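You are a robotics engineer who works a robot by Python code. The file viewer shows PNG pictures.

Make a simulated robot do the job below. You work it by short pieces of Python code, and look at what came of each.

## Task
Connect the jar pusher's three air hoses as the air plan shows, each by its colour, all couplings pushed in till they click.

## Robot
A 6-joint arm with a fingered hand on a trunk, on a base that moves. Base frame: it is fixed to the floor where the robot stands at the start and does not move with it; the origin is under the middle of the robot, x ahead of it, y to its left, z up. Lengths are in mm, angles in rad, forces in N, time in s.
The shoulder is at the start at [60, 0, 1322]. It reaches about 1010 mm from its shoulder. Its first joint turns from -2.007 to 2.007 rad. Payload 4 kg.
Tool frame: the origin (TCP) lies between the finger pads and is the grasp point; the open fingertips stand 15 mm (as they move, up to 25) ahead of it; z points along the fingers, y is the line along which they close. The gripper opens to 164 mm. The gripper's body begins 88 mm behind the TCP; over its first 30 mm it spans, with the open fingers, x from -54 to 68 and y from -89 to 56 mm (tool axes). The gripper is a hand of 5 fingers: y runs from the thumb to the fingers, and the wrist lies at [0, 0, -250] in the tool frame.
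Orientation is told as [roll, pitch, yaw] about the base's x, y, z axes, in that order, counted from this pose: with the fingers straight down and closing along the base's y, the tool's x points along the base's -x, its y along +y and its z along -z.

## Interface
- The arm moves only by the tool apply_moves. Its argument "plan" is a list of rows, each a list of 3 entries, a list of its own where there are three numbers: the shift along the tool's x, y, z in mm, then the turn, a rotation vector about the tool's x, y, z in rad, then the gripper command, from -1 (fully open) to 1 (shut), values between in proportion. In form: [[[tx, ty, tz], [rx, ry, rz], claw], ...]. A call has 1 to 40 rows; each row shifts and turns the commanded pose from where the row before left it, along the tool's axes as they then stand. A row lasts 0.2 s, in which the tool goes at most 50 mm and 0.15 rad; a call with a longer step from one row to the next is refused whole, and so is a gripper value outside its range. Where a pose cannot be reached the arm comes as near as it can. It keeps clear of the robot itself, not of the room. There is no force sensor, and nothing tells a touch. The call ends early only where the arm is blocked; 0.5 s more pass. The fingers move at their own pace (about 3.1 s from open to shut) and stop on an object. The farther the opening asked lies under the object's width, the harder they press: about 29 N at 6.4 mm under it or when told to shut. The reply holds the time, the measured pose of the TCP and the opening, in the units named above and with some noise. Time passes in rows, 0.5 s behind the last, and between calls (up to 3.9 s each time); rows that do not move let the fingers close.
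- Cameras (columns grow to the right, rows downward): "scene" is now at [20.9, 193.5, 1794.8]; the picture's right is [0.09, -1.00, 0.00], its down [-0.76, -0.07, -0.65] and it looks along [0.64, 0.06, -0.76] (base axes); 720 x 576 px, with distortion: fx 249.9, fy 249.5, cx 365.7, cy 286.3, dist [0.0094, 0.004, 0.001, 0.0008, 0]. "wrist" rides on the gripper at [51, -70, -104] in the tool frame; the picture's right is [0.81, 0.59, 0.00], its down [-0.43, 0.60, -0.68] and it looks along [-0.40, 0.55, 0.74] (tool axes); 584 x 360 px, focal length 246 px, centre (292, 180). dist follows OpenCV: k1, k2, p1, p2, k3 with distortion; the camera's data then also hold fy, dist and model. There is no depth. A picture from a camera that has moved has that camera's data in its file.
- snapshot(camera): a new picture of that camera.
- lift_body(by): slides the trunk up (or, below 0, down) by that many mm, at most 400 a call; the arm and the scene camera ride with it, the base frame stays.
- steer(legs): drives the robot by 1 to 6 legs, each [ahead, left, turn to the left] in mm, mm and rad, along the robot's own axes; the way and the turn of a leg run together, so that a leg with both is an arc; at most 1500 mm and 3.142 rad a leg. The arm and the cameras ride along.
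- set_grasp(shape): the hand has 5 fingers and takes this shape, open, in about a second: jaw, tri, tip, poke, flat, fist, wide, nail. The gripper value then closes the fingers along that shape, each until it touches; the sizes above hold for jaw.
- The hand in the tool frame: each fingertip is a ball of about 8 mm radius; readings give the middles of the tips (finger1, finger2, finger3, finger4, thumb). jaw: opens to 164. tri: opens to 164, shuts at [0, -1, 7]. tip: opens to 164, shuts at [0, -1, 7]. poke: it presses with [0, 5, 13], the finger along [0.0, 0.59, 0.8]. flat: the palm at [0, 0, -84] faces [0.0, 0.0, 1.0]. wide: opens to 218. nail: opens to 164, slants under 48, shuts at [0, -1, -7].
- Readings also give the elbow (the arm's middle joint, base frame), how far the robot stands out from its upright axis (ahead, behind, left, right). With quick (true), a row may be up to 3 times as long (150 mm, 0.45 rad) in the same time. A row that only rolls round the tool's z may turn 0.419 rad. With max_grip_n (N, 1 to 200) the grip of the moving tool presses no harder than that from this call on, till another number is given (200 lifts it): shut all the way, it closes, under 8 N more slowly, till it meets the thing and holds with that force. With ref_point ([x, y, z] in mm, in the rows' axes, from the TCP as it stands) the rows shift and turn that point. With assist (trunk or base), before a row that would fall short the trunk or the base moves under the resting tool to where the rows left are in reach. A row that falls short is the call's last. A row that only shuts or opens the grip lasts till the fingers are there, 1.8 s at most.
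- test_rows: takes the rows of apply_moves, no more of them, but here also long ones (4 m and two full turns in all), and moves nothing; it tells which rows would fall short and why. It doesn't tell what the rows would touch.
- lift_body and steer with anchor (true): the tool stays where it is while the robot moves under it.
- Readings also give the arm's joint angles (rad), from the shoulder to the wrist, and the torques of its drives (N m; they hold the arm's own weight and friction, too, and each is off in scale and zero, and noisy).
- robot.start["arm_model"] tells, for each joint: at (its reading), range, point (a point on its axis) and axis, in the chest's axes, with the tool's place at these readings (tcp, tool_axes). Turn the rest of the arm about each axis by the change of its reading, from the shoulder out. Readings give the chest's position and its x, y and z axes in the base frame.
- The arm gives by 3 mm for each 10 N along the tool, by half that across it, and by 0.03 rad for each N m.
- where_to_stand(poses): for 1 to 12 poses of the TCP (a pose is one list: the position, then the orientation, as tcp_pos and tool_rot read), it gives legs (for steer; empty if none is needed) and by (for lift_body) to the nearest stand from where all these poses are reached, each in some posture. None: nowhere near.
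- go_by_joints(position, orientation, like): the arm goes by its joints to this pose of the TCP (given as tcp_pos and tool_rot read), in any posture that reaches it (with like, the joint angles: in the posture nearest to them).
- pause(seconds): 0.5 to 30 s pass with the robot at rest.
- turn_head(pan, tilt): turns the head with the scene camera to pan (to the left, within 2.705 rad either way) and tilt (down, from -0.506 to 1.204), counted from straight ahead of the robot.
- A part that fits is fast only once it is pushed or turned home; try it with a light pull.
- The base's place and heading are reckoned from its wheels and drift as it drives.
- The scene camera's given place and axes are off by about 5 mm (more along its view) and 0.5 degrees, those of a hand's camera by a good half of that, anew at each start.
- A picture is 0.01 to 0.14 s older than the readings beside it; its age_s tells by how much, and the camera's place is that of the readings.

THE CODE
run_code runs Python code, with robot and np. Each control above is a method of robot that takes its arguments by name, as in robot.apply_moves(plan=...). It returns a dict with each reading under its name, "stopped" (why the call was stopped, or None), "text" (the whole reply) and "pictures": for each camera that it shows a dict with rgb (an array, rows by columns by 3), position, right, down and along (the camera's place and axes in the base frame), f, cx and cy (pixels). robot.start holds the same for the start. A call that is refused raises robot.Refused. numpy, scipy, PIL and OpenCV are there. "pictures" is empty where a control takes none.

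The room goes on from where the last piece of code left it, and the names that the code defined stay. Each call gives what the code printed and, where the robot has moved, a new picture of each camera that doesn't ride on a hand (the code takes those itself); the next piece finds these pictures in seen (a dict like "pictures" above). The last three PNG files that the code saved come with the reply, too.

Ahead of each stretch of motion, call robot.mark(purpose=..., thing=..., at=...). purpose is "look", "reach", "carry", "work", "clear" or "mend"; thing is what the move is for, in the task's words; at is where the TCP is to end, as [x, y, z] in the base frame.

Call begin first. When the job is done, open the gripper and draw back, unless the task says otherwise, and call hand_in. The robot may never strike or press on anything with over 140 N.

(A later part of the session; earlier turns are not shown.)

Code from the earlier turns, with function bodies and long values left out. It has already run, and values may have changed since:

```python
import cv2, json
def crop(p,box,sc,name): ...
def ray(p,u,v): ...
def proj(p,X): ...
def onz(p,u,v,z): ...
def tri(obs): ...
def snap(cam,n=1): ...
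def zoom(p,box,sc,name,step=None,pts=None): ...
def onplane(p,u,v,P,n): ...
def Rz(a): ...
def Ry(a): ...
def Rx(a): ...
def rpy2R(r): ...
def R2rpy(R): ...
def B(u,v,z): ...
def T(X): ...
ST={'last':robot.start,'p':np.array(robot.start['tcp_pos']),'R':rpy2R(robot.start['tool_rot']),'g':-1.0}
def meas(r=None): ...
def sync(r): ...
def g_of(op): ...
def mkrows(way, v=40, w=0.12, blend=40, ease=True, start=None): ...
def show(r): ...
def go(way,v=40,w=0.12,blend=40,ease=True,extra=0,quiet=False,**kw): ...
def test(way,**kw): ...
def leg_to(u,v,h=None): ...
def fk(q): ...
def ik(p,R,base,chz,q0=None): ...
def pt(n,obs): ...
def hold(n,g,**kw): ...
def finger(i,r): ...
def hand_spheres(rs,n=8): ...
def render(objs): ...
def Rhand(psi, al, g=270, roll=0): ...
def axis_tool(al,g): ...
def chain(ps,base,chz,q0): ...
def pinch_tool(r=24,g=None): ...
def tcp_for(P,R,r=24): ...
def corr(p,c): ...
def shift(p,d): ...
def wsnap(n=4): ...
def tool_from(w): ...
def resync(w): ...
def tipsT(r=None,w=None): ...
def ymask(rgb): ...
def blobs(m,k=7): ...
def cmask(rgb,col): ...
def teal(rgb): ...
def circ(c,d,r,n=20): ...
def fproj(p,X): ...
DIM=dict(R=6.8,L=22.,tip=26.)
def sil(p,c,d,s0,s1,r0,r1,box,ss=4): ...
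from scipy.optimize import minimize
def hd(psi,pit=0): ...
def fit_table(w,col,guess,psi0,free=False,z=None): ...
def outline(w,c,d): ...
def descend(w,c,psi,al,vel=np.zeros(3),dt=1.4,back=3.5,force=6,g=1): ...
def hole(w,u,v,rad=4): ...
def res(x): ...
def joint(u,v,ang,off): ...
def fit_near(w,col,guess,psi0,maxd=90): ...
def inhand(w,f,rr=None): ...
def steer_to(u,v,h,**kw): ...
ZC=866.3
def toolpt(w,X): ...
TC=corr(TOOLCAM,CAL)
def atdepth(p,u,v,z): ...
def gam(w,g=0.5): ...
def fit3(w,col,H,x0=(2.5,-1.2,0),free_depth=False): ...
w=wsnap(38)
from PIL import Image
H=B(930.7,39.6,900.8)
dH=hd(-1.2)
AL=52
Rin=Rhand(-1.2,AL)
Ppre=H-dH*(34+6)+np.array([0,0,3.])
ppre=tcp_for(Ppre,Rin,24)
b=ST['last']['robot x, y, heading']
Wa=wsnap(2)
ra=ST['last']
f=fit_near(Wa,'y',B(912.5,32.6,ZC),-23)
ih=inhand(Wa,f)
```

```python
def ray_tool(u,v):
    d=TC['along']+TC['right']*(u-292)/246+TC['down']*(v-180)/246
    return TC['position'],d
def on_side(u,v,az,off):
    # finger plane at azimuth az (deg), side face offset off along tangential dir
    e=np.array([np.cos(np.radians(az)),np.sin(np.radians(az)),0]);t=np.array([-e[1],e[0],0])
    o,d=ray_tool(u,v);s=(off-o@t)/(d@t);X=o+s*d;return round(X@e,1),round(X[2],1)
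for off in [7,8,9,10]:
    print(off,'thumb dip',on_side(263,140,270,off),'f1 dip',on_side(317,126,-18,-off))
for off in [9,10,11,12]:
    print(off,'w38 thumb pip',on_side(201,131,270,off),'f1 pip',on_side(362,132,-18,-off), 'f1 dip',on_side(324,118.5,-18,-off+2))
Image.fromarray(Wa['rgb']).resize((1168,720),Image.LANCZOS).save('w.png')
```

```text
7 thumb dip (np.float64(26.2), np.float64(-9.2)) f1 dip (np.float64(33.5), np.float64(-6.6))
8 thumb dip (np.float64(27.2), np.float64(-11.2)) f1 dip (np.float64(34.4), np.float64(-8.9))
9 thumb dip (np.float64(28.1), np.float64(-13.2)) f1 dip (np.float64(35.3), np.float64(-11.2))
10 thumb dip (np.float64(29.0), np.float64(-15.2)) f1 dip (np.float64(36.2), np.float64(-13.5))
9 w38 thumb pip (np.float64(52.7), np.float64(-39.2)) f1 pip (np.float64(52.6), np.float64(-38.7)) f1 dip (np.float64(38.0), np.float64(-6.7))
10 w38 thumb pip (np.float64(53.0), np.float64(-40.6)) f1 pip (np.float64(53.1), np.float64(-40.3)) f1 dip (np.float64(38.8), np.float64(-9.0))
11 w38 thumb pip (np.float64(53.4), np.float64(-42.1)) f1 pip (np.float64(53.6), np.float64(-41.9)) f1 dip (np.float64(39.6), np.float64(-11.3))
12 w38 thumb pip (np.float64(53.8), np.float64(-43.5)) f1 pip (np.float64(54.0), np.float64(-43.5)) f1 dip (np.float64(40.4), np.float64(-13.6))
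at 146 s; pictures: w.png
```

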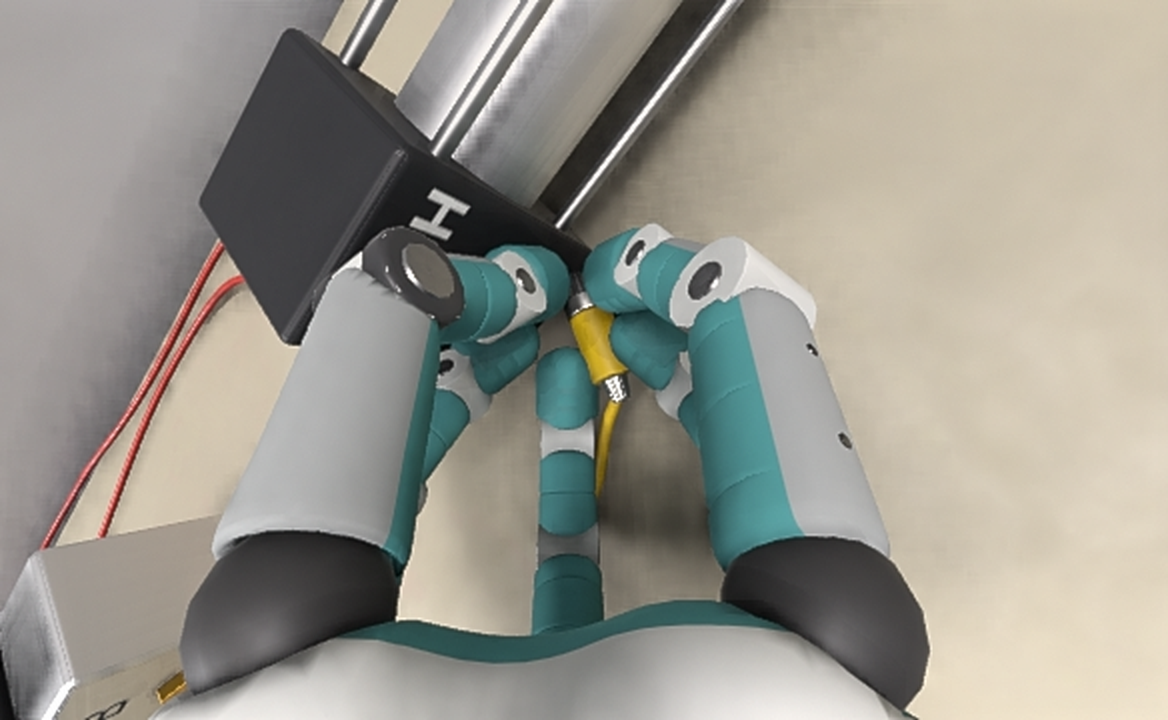

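```python
def midw(w,r):
    p,R=tool_from(w);tp=np.array(r['fingertips']);return p+R@((tp[1]+tp[2])/2)
AL=44
m=midw(Wa,ra);R1=Rhand(-22,AL);P1=m-13*hd(-23);P1[2]=870.5
robot.mark(purpose='mend',thing='yellow hose coupling',at=tcp_for(P1,R1,20).tolist())
go([(tcp_for(P1,R1,20),R1,None)],v=8,w=0.08,ease=False,max_grip_n=6)
W1=wsnap(1);r1=ST['last']
f=fit_near(W1,'y',B(902,37,ZC),-23); ih=inhand(W1,f);print(T(f[0]),f[1:],ih,np.round(r1['fingertips'],1).tolist())
R2=Rhand(f[1],AL);P2=f[0]-hd(f[1])*(DIM['L']/2-2.0);P2[2]=866.8
go([(tcp_for(P2,R2,24),R2,g_of(32))],v=10,ease=False,extra=1)
W2=wsnap(1);r2=ST['last']
f=fit_near(W2,'y',f[0],f[1]); ih=inhand(W2,f);print(T(f[0]),f[1:],ih,np.round(r2['fingertips'],1).tolist())
zoom(W2,(240,90,350,210),8,'wa.png')
```

```text
t 147.3 stopped None | tcp(T) [903.17  36.15 887.  ] rpy [-0.774, 0.005, 1.32] open 24.2 | err [-0.61  0.31  0.23] [-0.006, -0.005, 0.0]
  q [0.38, 1.513, 0.0, 1.278, -1.963, 0.576, -0.478] tau [-1.79, -24.39, 0.42, -5.53, -0.3, -0.15, -0.24] base [233.3, -126.4, 0.926] chest z 1452.0
[902.78  39.15 866.3 ] (np.float64(-23.132623173456814), np.float64(18.7), array([], dtype=float64)) {'ahead_of_rear': 5.9, 'left': 0.8, 'tipz': 869.9} [[19.3, -6.1, 7.0], [12.7, 19.1, 8.7], [-13.0, 17.5, 7.4], [-19.2, -6.4, 5.5], [0.8, -22.4, 6.8]]
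t 148.2 stopped None | tcp(T) [903.55  36.   884.2 ] rpy [-0.766, 0.005, 1.29] open 35.0 | err [ 0.36 -2.97 -1.12] [-0.004, 0.003, -0.01]
  q [0.372, 1.522, 0.0, 1.255, -1.899, 0.579, -0.513] tau [-4.98, -26.64, 0.38, -7.69, -0.97, -0.7, -0.31] base [233.3, -126.5, 0.926] chest z 1452.7
[899.54  38.2  866.3 ] (np.float64(-21.802048122465663), np.float64(21.7), array([], dtype=float64)) {'ahead_of_rear': 6.3, 'left': 0.5, 'tipz': 869.4} [[23.5, -7.7, 7.0], [14.2, 17.9, 5.4], [-12.8, 17.8, 5.3], [-22.7, -7.9, 6.4], [-0.1, -24.1, 5.6]]
at 148 s; pictures: scene, wa.png
```

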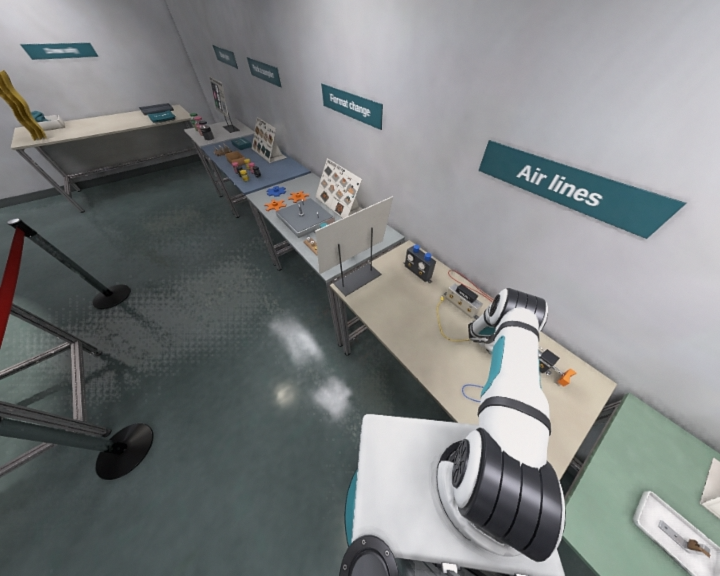

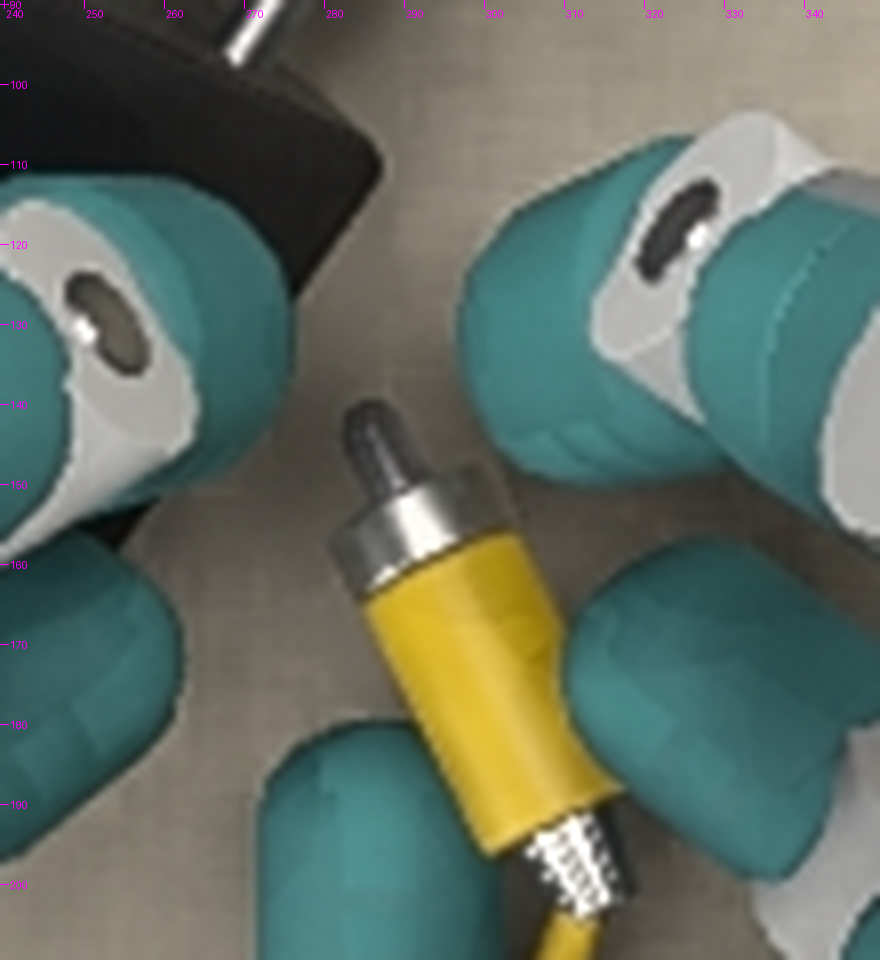

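```python
Rin=Rhand(-1.2,AL)
Ppre=H-dH*(30.2+8)+np.array([0,0,3.])
ppre=tcp_for(Ppre,Rin,22)
print(chain([(ST['p'],ST['R']),(ppre,Rin),(ppre+dH*25,Rin)],b,1452,ST['last']['joint angles']))
robot.mark(purpose='reach',thing='yellow hose coupling',at=ST['p'].tolist())
hold(2,g_of(24),max_grip_n=6)
Wa=wsnap(1);ra=ST['last']
f=fit_near(Wa,'y',f[0],f[1]); ih=inhand(Wa,f);print(T(f[0]),f[1:],ih,np.round(ra['fingertips'],1).tolist());fa=f
if ih['tipz']<870.5 and 0.5<ih['ahead_of_rear']<9:
    robot.mark(purpose='carry',thing='yellow hose coupling to pusher port PUSH',at=ppre.tolist())
    p0=tool_from(Wa)[0]
    go([(p0-hd(-15)*4+[0,0,12],None,None),(ppre-dH*2,Rin,None),(ppre,Rin,None)],v=14,w=0.11,blend=10)
    Wb=wsnap(3);rb=ST['last'];print(np.round(rb['fingertips'],1).tolist())
    zoom(Wb,(240,90,350,210),8,'wb.png',pts=fproj(Wb,H))
zoom(Wa,(240,90,350,210),8,'wa.png')
```

```text
[([0.47, 1.38, 0.0, 1.5, -2.65, 0.53, -0.18], 'minlim', 0.21, 'jump', 0.07, 'err', 0, 'elbow', [591.0, -2.0, 1481.0], 'wrist', [727.0, 44.0, 1101.0]), ([0.49, 1.41, 0.0, 1.41, -2.62, 0.47, -0.23], 'minlim', 0.21, 'jump', 0.01, 'err', 0, 'elbow', [594.0, -7.0, 1472.0], 'wrist', [752.0, 43.0, 1101.0])]
t 149.5 stopped None | tcp(T) [902.04  41.25 885.6 ] rpy [-0.771, 0.005, 1.298] open 27.6 | err [-1.16  2.28  0.28] [-0.006, -0.002, -0.002]
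  q [0.368, 1.522, 0.0, 1.257, -1.909, 0.581, -0.506] tau [-0.34, -25.69, 0.52, -6.32, -0.3, 0.95, -0.08] base [233.3, -126.2, 0.928] chest z 1451.2
[902.66  42.59 866.3 ] (np.float64(-31.50796565549784), np.float64(137.1), array([], dtype=float64)) {'ahead_of_rear': 6.1, 'left': 2.9, 'tipz': 874.6} [[9.6, -3.2, 2.7], [13.1, 13.4, 4.2], [-11.6, 12.2, 3.7], [-11.0, -3.2, 1.6], [-0.7, -16.9, 3.3]]
at 150 s; pictures: scene, wa.png
```

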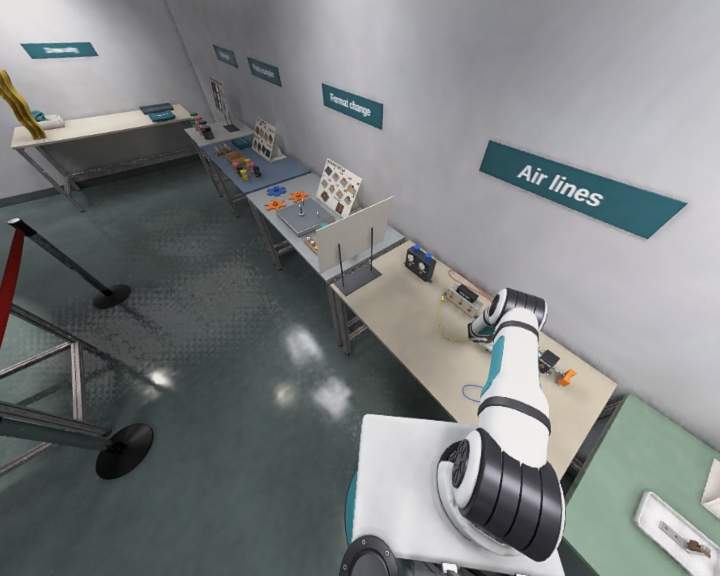

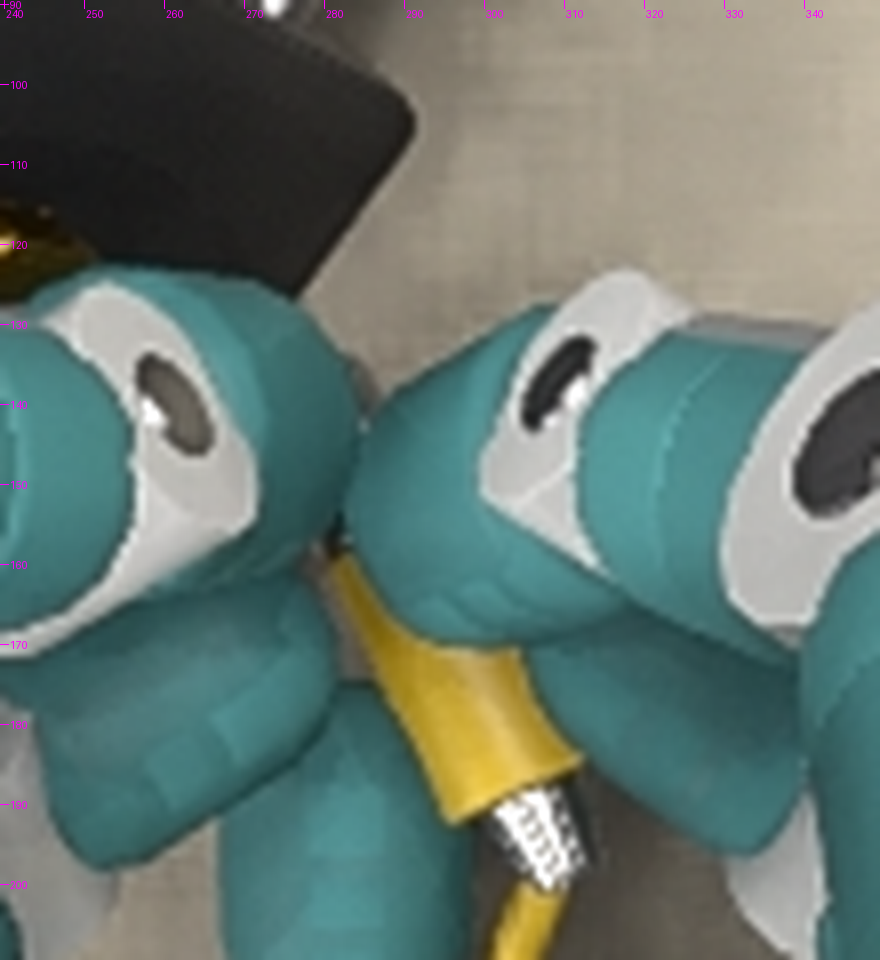

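```python
robot.mark(purpose='mend',thing='yellow hose coupling',at=(ST['p']-11*hd(-22)).tolist())
Pn=ST['p']+ST['R']@np.array([0,0.809*24,7.])   # nominal pinch at r=24
print(T(Pn))
Pn=Pn-11*hd(-22);Pn[2]=868.0
go([(tcp_for(Pn,ST['R'],24),None,None)],v=8,ease=False)
hold(1,g_of(35))
W2=wsnap(1);r2=ST['last']
f=fit_near(W2,'y',B(890,43,ZC),-22); ih=inhand(W2,f);print(T(f[0]),f[1:],ih,np.round(r2['fingertips'],1).tolist())
ok=ih['tipz']<870.5 and 0.5<ih['ahead_of_rear']<8 and abs(ih['left'])<2.5
if ok:
    hold(2,g_of(24),max_grip_n=6)
    Wa=wsnap(1);ra=ST['last']
    f=fit_near(Wa,'y',f[0],f[1]); ih=inhand(Wa,f);print(T(f[0]),f[1:],ih,np.round(ra['fingertips'],1).tolist());fa=f
    zoom(Wa,(240,90,350,210),8,'wa.png')
    if ih['tipz']<871 and 0.5<ih['ahead_of_rear']<9 and abs(ra['fingertips'][0][0])>17:
        Ppre=H-dH*(36.5-ih['ahead_of_rear']+8)+np.array([0,0,3.]);ppre=tcp_for(Ppre,Rin,22)
        robot.mark(purpose='carry',thing='yellow hose coupling to pusher port PUSH',at=ppre.tolist())
        p0=tool_from(Wa)[0]
        go([(p0+[0,0,14],None,None),(ppre-dH*3,Rin,None),(ppre,Rin,None)],v=14,w=0.11,blend=10)
        Wb=wsnap(3);rb=ST['last'];print(np.round(rb['fingertips'],1).tolist())
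        zoom(Wb,(240,90,350,210),8,'wb.png',pts=fproj(Wb,H))
else: zoom(W2,(240,90,350,210),8,'wa.png')
```

```text
[894.82  42.55 866.8 ]
t 150.4 stopped None | tcp(T) [893.24  42.63 886.8 ] rpy [-0.771, 0.005, 1.298] open 24.2 | err [ 0.25 -0.46  0.28] [-0.006, -0.002, -0.002]
  q [0.354, 1.508, 0.0, 1.293, -1.927, 0.593, -0.469] tau [-0.52, -25.07, 0.54, -5.75, -0.26, 1.0, -0.03] base [233.3, -126.4, 0.926] chest z 1451.2
t 151.3 stopped None | tcp(T) [893.92  43.95 887.4 ] rpy [-0.773, 0.005, 1.298] open 36.4 | err [0.93 0.86 0.88] [-0.006, -0.004, -0.002]
  q [0.354, 1.506, 0.0, 1.293, -1.925, 0.595, -0.473] tau [-1.27, -22.9, 0.21, -4.68, 0.04, -0.04, -0.11] base [233.3, -126.4, 0.926] chest z 1451.2
[889.16  46.52 866.3 ] (np.float64(-24.857715368109947), np.float64(16.9), array([], dtype=float64)) {'ahead_of_rear': 5.7, 'left': -0.3, 'tipz': 868.8} [[24.4, -7.1, 7.3], [13.9, 21.0, 5.8], [-15.0, 21.0, 6.2], [-24.5, -8.3, 6.2], [-0.5, -26.7, 7.2]]
t 152.8 stopped None | tcp(T) [892.24  43.47 886.2 ] rpy [-0.771, 0.005, 1.298] open 23.8 | err [-0.75  0.38 -0.32] [-0.006, -0.002, -0.002]
  q [0.354, 1.508, 0.0, 1.293, -1.927, 0.593, -0.471] tau [-0.15, -25.52, 0.35, -5.79, -0.22, 0.92, -0.11] base [233.3, -126.4, 0.926] chest z 1451.2
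[891.28  45.19 866.3 ] (np.float64(-25.436490252472993), np.float64(15.5), array([], dtype=float64)) {'ahead_of_rear': 5.5, 'left': 1.1, 'tipz': 870.6} [[17.9, -5.4, 5.6], [13.1, 15.7, 7.2], [-12.3, 16.1, 7.0], [-18.7, -6.2, 6.6], [0.6, -20.4, 7.4]]
t 154.7 stopped None | tcp(T) [898.98  40.24 920.2 ] rpy [-0.766, 0.001, 1.683] open 24.2 | err [-0.67 -0.01 -1.  ] [-0.001, 0.002, 0.0]
  q [0.476, 1.372, 0.0, 1.513, -2.665, 0.536, -0.169] tau [0.33, -25.21, 0.23, -5.3, 0.04, 0.94, -0.13] base [233.3, -126.4, 0.926] chest z 1451.2
[[18.6, -6.3, 5.8], [12.4, 17.4, 6.4], [-13.6, 17.0, 7.5], [-18.7, -6.2, 6.6], [0.6, -20.4, 7.4]]
at 155 s; pictures: scene, wa.png, wb.png
```

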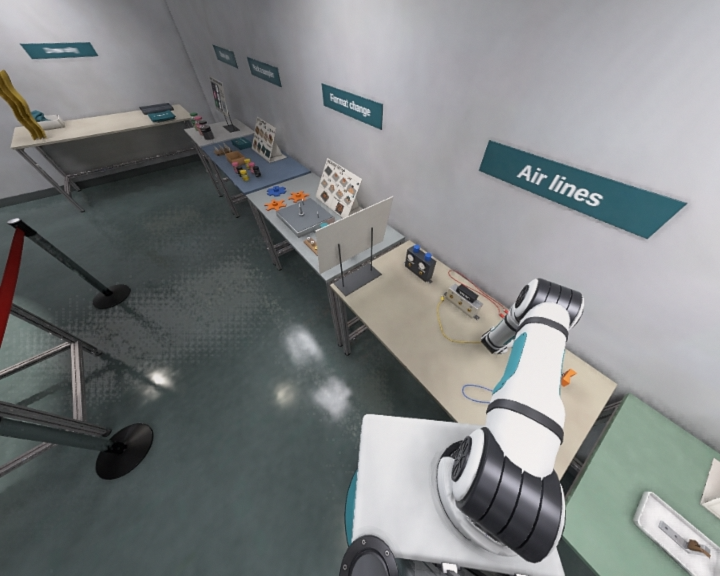

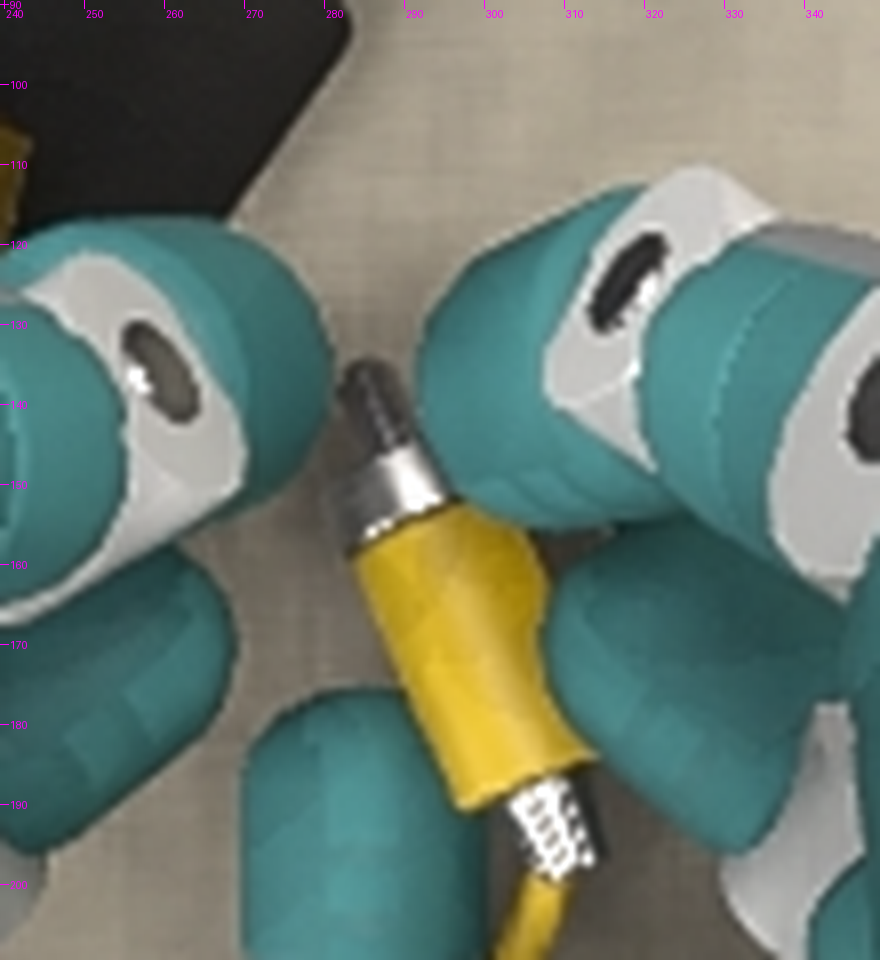

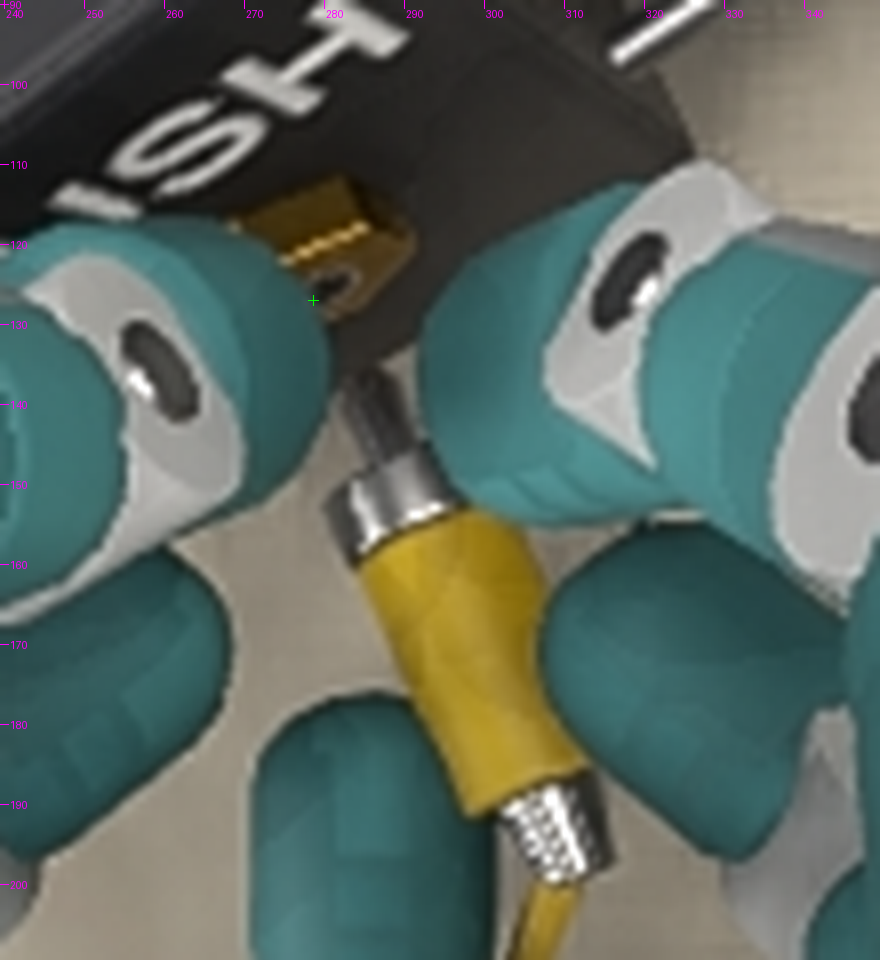

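```python
def body_mask(w,col,c,half=38):
    m=cmask(w['rgb'],col);box=[int(c[0]-half),int(c[1]-half),int(c[0]+half),int(c[1]+half)];sl=np.s_[box[1]:box[3],box[0]:box[2]]
    mo=cv2.morphologyEx(m.astype(np.uint8),cv2.MORPH_OPEN,cv2.getStructuringElement(cv2.MORPH_ELLIPSE,(9,9)))
    n,l,st,cc=cv2.connectedComponentsWithStats(mo);i=1+np.argmin(np.linalg.norm(cc[1:]-c,axis=1));mo=(l==i).astype(np.uint8)
    M=(m&(cv2.dilate(mo,np.ones((5,5),np.uint8))>0))[sl].astype(float);wt=1-cv2.dilate(teal(w['rgb']).astype(np.uint8),np.ones((3,3),np.uint8))[sl].astype(float)
    return M,wt,box
def fit_hand(w,r,col,psi,h,tip_px=None,x0=(5,0,0,0)):
    # for a given h: s ahead of rear, lateral, yaw, pitch
    mid=midw(w,r);M,wt,box=body_mask(w,col,np.array([298,172.]));L_=DIM['L']
    def pose(x):
        d=hd(psi+x[2],x[3]);return mid+hd(psi+90)*x[1]-[0,0,h]+d*(L_/2-x[0]),d
    def cost(x):
        cc,d=pose(x);S=sil(w,cc,d,-L_/2,L_/2,DIM['R'],DIM['R'],box)
        if (w['position']-cc)@d<-L_/2: S=S*(1-sil(w,cc,d,-L_/2-7,-L_/2,3,5,box))
        c=(((S-M)**2)*wt).sum()
        if tip_px is not None: c+=3*((fproj(w,cc+d*DIM['tip'])[0]-tip_px)**2).sum()
        return c
    x0=np.array(x0,float);s=minimize(cost,x0,method='Nelder-Mead',options=dict(initial_simplex=np.vstack([x0,x0+np.diag([1,1,3,4])]),xatol=.03,fatol=.03))
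    cc,d=pose(s.x);return s.x,s.fun,cc,d
for nm,w_,r_,ps in [('Wa',Wa,ra,-21.8),('Wb',Wb,rb,-1.2)]:
  for h in [2,3,4,5,6]:
    x,c,cc,d=fit_hand(w_,r_,'y',ps,h);print(nm,h,np.round(x,1),round(c,1),'tip',T(cc+d*DIM['tip']),fproj(w_,cc+d*DIM['tip']).round(1))
print(T(midw(Wb,rb)))
o,dd=ray(Wb,280.3,125.5)
for z in [899,900,901,902]: print(T(o+dd*(z-o[2])/dd[2]))
o,dd=ray(Wb,285.2,137.3)
for z in [898,899,900,901,902]: print('tip',T(o+dd*(z-o[2])/dd[2]))
print('W2 tip', fproj(W2,fit_near(W2,'y',B(890,43,ZC),-22)[0]+hd(-24.86)*25.8))
zoom(W2,(260,120,330,210),10,'wa.png',pts=fproj(W2,fit_near(W2,'y',B(890,43,ZC),-22)[0]+hd(-24.86)*25.8))
zoom(gam(Wb,0.6),(265,110,315,165),16,'wb.png')
```

```text
Wa 2 [ 5.7  0.  -3.9  1.4] 9.4 tip [913.86  33.18 869.38] [[284.  133.1]]
Wa 3 [ 5.6  0.4 -4.   1.6] 11.0 tip [914.11  33.41 868.49] [[284.1 133.3]]
Wa 4 [ 5.1  0.6 -4.   5.1] 11.9 tip [914.53  33.4  869.42] [[283.  132.7]]
Wa 5 [ 4.8  1.1 -4.7  5.9] 13.5 tip [914.73  33.38 868.88] [[283.1 132.6]]
Wa 6 [ 4.5  1.4 -5.   7.1] 15.6 tip [914.98  33.51 868.58] [[282.9 132.6]]
Wb 2 [ 5.2 -0.6 -2.1 -0.7] 13.3 tip [924.14  37.89 901.53] [[284.8 134.6]]
Wb 3 [ 4.9 -0.4 -2.1  1. ] 13.1 tip [924.46  38.11 901.45] [[284.4 134.4]]
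Wb 4 [ 4.7 -0.1 -1.9  2. ] 13.4 tip [924.64  38.55 901.01] [[284.  134.6]]
Wb 5 [ 4.6  0.3 -1.7  1.8] 14.5 tip [924.81  39.04 899.88] [[284.  134.9]]
Wb 6 [ 4.3  0.4 -1.1  3.6] 14.9 tip [925.03  39.49 899.89] [[283.3 135. ]]
[892.99  40.34 903.9 ]
[931.67  38.8  899.  ]
[931.29  38.44 900.  ]
[930.92  38.08 901.  ]
[930.54  37.72 902.  ]
tip [923.67  39.72 898.  ]
tip [923.35  39.35 899.  ]
tip [923.03  38.99 900.  ]
tip [922.71  38.63 901.  ]
tip [922.39  38.26 902.  ]
W2 tip [[288.17 140.75]]
at 155 s; pictures: wa.png, wb.png
```

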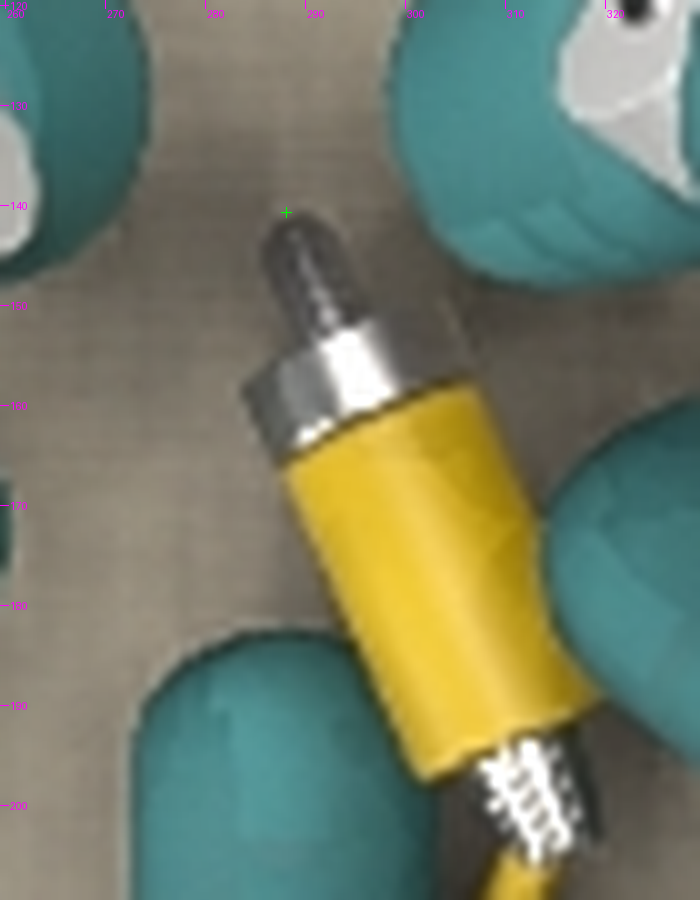

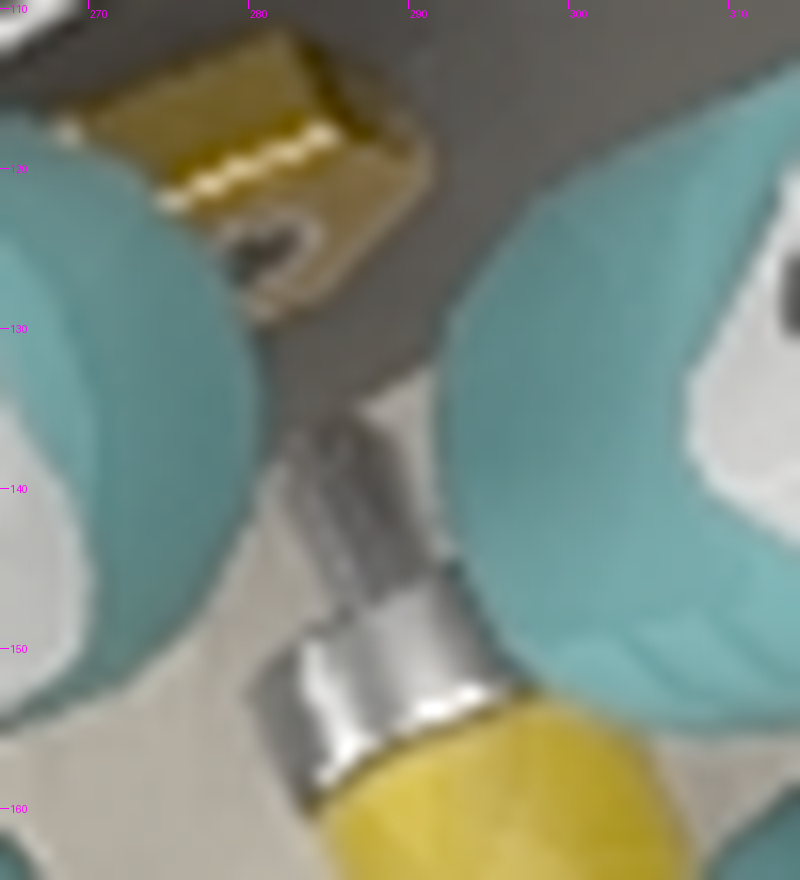

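```python
robot.mark(purpose='work',thing='yellow hose coupling into pusher port PUSH',at=(ST['p']+dH*16).tolist())
hold(1,g_of(19),max_grip_n=14)
Wc=wsnap(3);rc=ST['last'];print(np.round(rc['fingertips'],1).tolist())
for h in [3,4,5,6]:
    x,c,cc,d=fit_hand(Wc,rc,'y',-1.2,h);print(h,np.round(x,1),round(c,1),'tip',T(cc+d*DIM['tip']),fproj(Wc,cc+d*DIM['tip']).round(1))
print(T(midw(Wc,rc)))
zoom(Wc,(240,90,350,210),8,'wb.png')
```

```text
t 155.9 stopped None | tcp(T) [898.85  40.06 920.2 ] rpy [-0.766, 0.001, 1.683] open 20.7 | err [-0.8  -0.19 -1.  ] [-0.001, 0.002, 0.0]
  q [0.476, 1.372, 0.0, 1.515, -2.665, 0.536, -0.169] tau [-0.36, -24.8, 0.32, -5.35, -0.03, 0.99, -0.12] base [233.3, -126.4, 0.926] chest z 1451.2
[[7.8, -3.1, 1.2], [12.3, 7.7, 3.1], [-12.2, 9.2, 4.0], [-7.8, -1.8, 0.8], [-0.6, -11.2, 3.2]]
3 [  7.9   0.3   8.5 -17. ] 13.7 tip [923.99  43.49 901.12] [[278.3 139.4]]
4 [  7.8   0.7   8.7 -16.6] 13.6 tip [924.15  43.95 900.23] [[278.2 139.7]]
5 [  7.4   1.    7.6 -14.7] 13.7 tip [924.9   43.82 900.05] [[278.  138.6]]
6 [  7.1   1.5   6.7 -13.6] 13.5 tip [925.35  43.94 899.56] [[277.9 138.2]]
[896.94  39.7  912.43]
at 156 s; pictures: scene, wb.png
```

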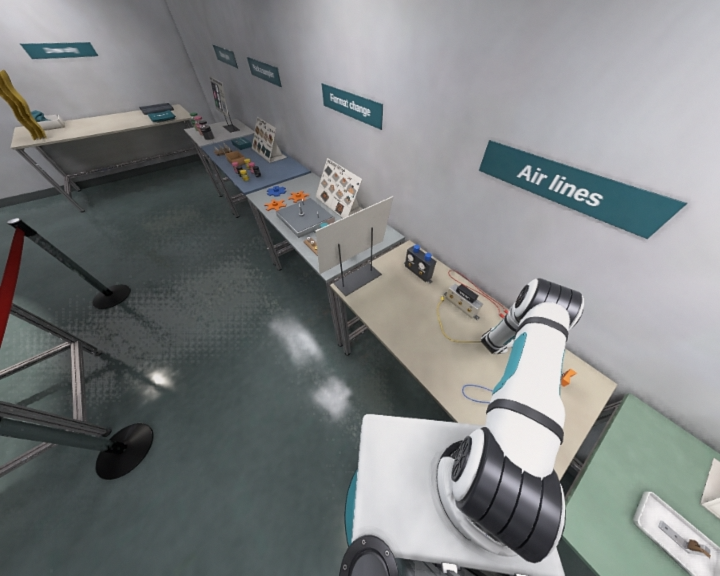

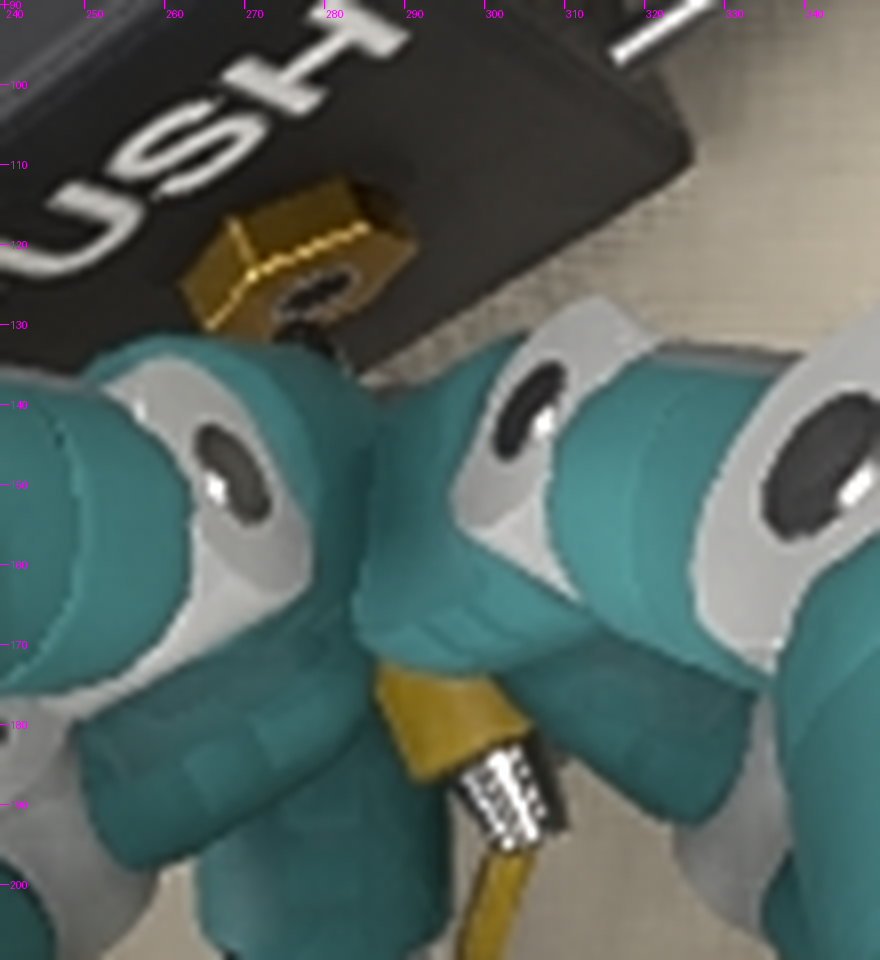

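```python
zoom(gam(Wc,0.5),(260,110,300,145),22,'wb.png')
hp=hole(Wc,278.8,126);print(hp)
o,dd=ray(Wc,*hp)
for z in [900,901,902]: print(T(o+dd*(z-o[2])/dd[2]))
for h in [3,4,5,6]:
    x,c,cc,d=fit_hand(Wc,rc,'y',-1.2,h,tip_px=np.array([276.,130.]));print(h,np.round(x,1),round(c,1),'tip',T(cc+d*DIM['tip']),fproj(Wc,cc+d*DIM['tip']).round(1))
```

```text
[278.98 128.8 ]
[930.    40.29 900.  ]
[929.63  39.92 901.  ]
[929.26  39.55 902.  ]
3 [ 6.   0.5 -0.5 -2.6] 22.0 tip [927.34  39.29 908.05] [[276.2 130.1]]
4 [ 5.8  0.7 -0.5 -1.7] 21.0 tip [927.55  39.51 907.54] [[276.1 130.1]]
5 [ 5.7  1.2 -0.9 -0.7] 20.1 tip [927.74  39.73 907.07] [[276.1 130.1]]
6 [ 5.5  1.6 -1.4  0.2] 19.3 tip [927.93  39.9  906.54] [[276.1 130.1]]
at 156 s; pictures: wb.png
```

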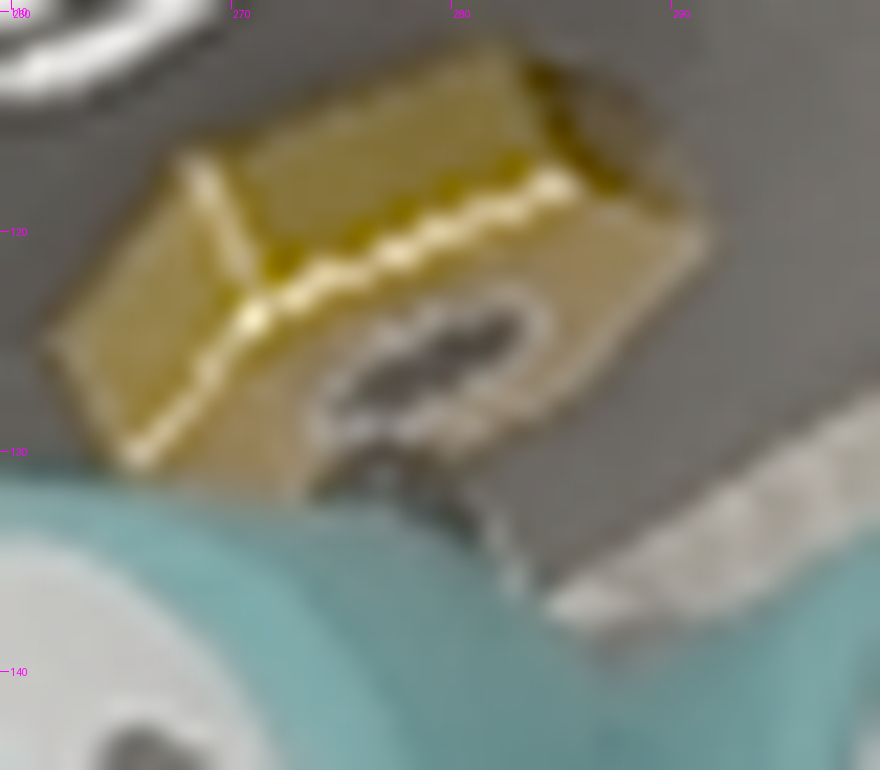

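```python
def rimpx(w,col):
    m=cmask(w['rgb'],col).astype(np.uint8);m=cv2.morphologyEx(m,cv2.MORPH_OPEN,cv2.getStructuringElement(cv2.MORPH_ELLIPSE,(8,8)))
    m[:150]=0;m[215:]=0;m[:,:270]=0;m[:,335:]=0
    ys,xs=np.nonzero(m)
    if len(xs)<10: return None
    s=(xs*0.416+ys*0.909);k=s>np.percentile(s,100*(1-30/len(s))) if len(s)>35 else s>0
    return np.array([xs[k].mean(),ys[k].mean()])
p_a=tool_from(Wc)[0];rim0=rimpx(Wc,'y');gap=3.6;pc0=ST['p'].copy();LOG=[]
def stat(tag):
    w=wsnap(1);r=ST['last'];p=tool_from(w)[0];rp=rimpx(w,'y');LOG.append((w,r))
    slip=np.nan if rp is None else float((rp-rim0)@np.array([.416,.909])/1.65)
    adv=float((p-p_a)@dH);cmd=float((ST['p']-pc0)@dH)
    print(tag,'t',r['time_s'],'cmd %.1f adv %.1f back-in-hand %.1f depth %.1f'%(cmd,adv,slip,adv-slip-gap),'dz %.1f'%(p[2]-p_a[2]),'rim',None if rp is None else rp.round(1),'tau',r['joint torques'],'f2,f3',np.round(r['fingertips'][1:3],1).tolist())
    return cmd,adv,slip,adv-slip-gap
base=pc0+[0,0,-7.7]
go([(base+dH*0.5,None,None),(base+dH*7,None,None)],v=4,blend=1.5,ease=False,quiet=True)
s=stat('in')
for k in range(4):
    if s[3]>9.3 or not np.isfinite(s[2]) or s[2]>6 or (s[3]<1.2 and s[0]-s[1]>4): break
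    go([(ST['p']+dH*4,None,None)],v=4.1,ease=False,quiet=True);s=stat('push')
zoom(LOG[0][0],(240,90,350,210),8,'wa.png');zoom(LOG[-1][0],(240,90,350,210),8,'wb.png')
```

```text
in t 157.2 cmd 7.0 adv 5.7 back-in-hand 2.6 depth -0.5 dz -5.8 rim [304.6 184.6] tau [-0.41, -24.81, 0.49, -5.77, 0.02, 0.97, -0.15] f2,f3 [[12.2, 16.3, 8.0], [-12.1, 15.2, 8.3]]
push t 158.1 cmd 11.0 adv 9.3 back-in-hand 1.9 depth 3.7 dz -6.0 rim [302.5 184.4] tau [0.08, -25.82, 0.42, -6.63, -0.16, 1.18, -0.08] f2,f3 [[11.5, 13.7, 6.2], [-11.7, 13.8, 6.5]]
push t 159.1 cmd 15.0 adv 11.5 back-in-hand 3.0 depth 4.9 dz -5.5 rim [303.7 185.7] tau [0.79, -28.08, 0.4, -8.79, -0.12, 1.93, -0.15] f2,f3 [[12.5, 14.4, 6.8], [-11.4, 14.4, 6.8]]
push t 159.8 cmd 19.0 adv 12.5 back-in-hand 4.3 depth 4.7 dz -7.3 rim [305.1 187.5] tau [1.25, -29.18, 0.35, -10.45, -0.28, 2.45, -0.05] f2,f3 [[12.5, 14.4, 6.8], [-11.2, 16.2, 6.4]]
push t 160.5 cmd 23.0 adv 13.4 back-in-hand 6.2 depth 3.5 dz -5.2 rim [307.2 190.1] tau [2.48, -29.12, 0.45, -12.49, -0.09, 2.84, -0.12] f2,f3 [[12.5, 14.4, 6.8], [-11.4, 14.8, 6.7]]
at 160 s; pictures: scene, wa.png, wb.png
```

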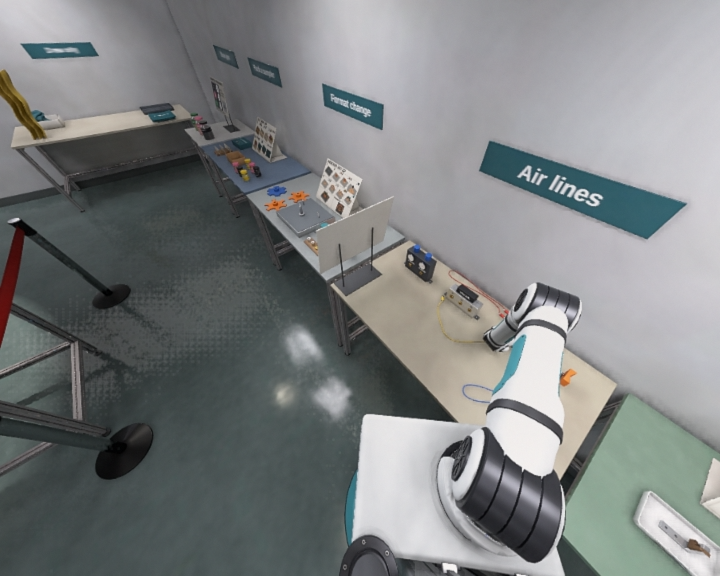

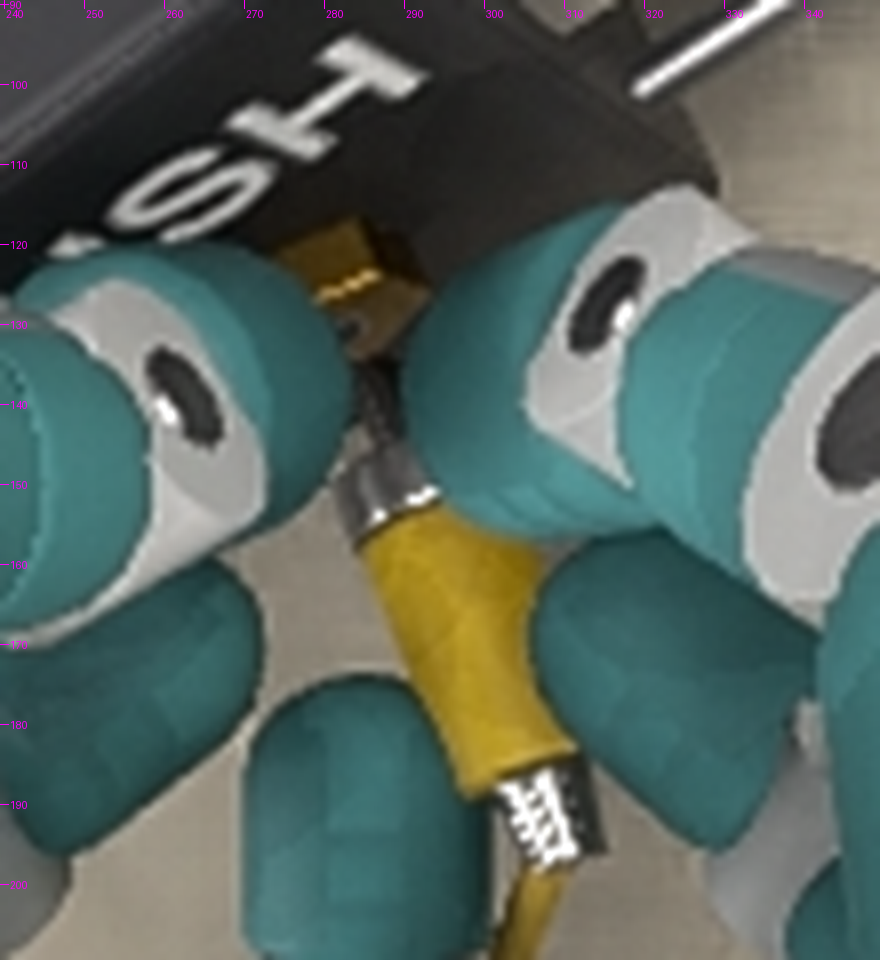

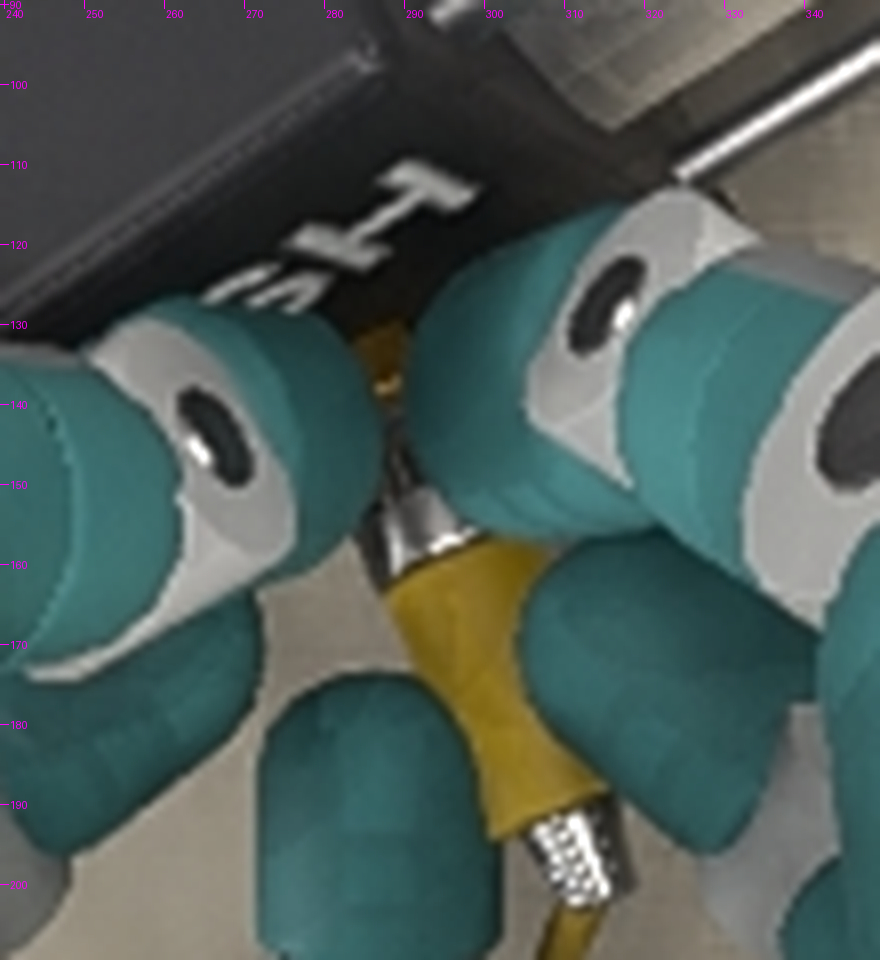

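```python
robot.mark(purpose='mend',thing='yellow hose coupling',at=(ST['p']-dH*13+[0,0,5.5]).tolist())
go([(ST['p']-dH*11,None,None),(ST['p']-dH*13+[0,0,5.5],None,None)],v=7,blend=2,ease=False)
Wc=wsnap(3);rc=ST['last'];print(np.round(rc['fingertips'],1).tolist())
for h in [3,4,5,6,7,8]:
    x,c,cc,d=fit_hand(Wc,rc,'y',-1.2,h,x0=(8,0,0,0));print(h,np.round(x,1),round(c,1),'tip',T(cc+d*DIM['tip']),fproj(Wc,cc+d*DIM['tip']).round(1))
print(T(midw(Wc,rc)))
H=B(930.8,39.0,901.0)
zoom(gam(Wc,0.7),(250,100,340,210),9,'wb.png',pts=fproj(Wc,H))
```

```text
t 161.6 stopped None | tcp(T) [906.41  39.25 916.9 ] rpy [-0.767, 0.002, 1.681] open 19.4 | err [-3.24 -0.79 -2.1 ] [-0.002, 0.001, -0.002]
  q [0.48, 1.391, 0.0, 1.477, -2.653, 0.513, -0.187] tau [-0.3, -28.6, 0.48, -8.23, -0.16, 1.82, -0.14] base [233.4, -126.4, 0.926] chest z 1451.8
[[16.8, -6.4, 7.5], [11.7, 12.9, 7.1], [-12.0, 12.5, 6.7], [-15.7, -4.9, 6.1], [0.1, -21.1, 8.5]]
3 [ 9.7 -1.2  0.4 -9.3] 16.7 tip [930.12  39.38 895.18] [[286.5 137.4]]
4 [ 8.6 -1.5 -0.1  3.4] 21.1 tip [931.53  38.79 900.16] [[282.9 134.2]]
5 [ 9.2 -0.3 -0.5 -6.2] 15.9 tip [930.83  39.74 894.56] [[286.  136.8]]
6 [ 8.8 -0.2 -0.8 -1.9] 15.3 tip [931.4   39.73 895.57] [[284.9 135.9]]
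7 [ 8.5  0.1 -0.8  0. ] 14.7 tip [931.7   40.04 895.5 ] [[284.4 135.7]]
8 [8.2 0.2 0.2 2.5] 15.1 tip [932.04  40.61 895.73] [[283.3 135.7]]
[903.77  40.89 902.5 ]
at 162 s; pictures: scene, wb.png
```

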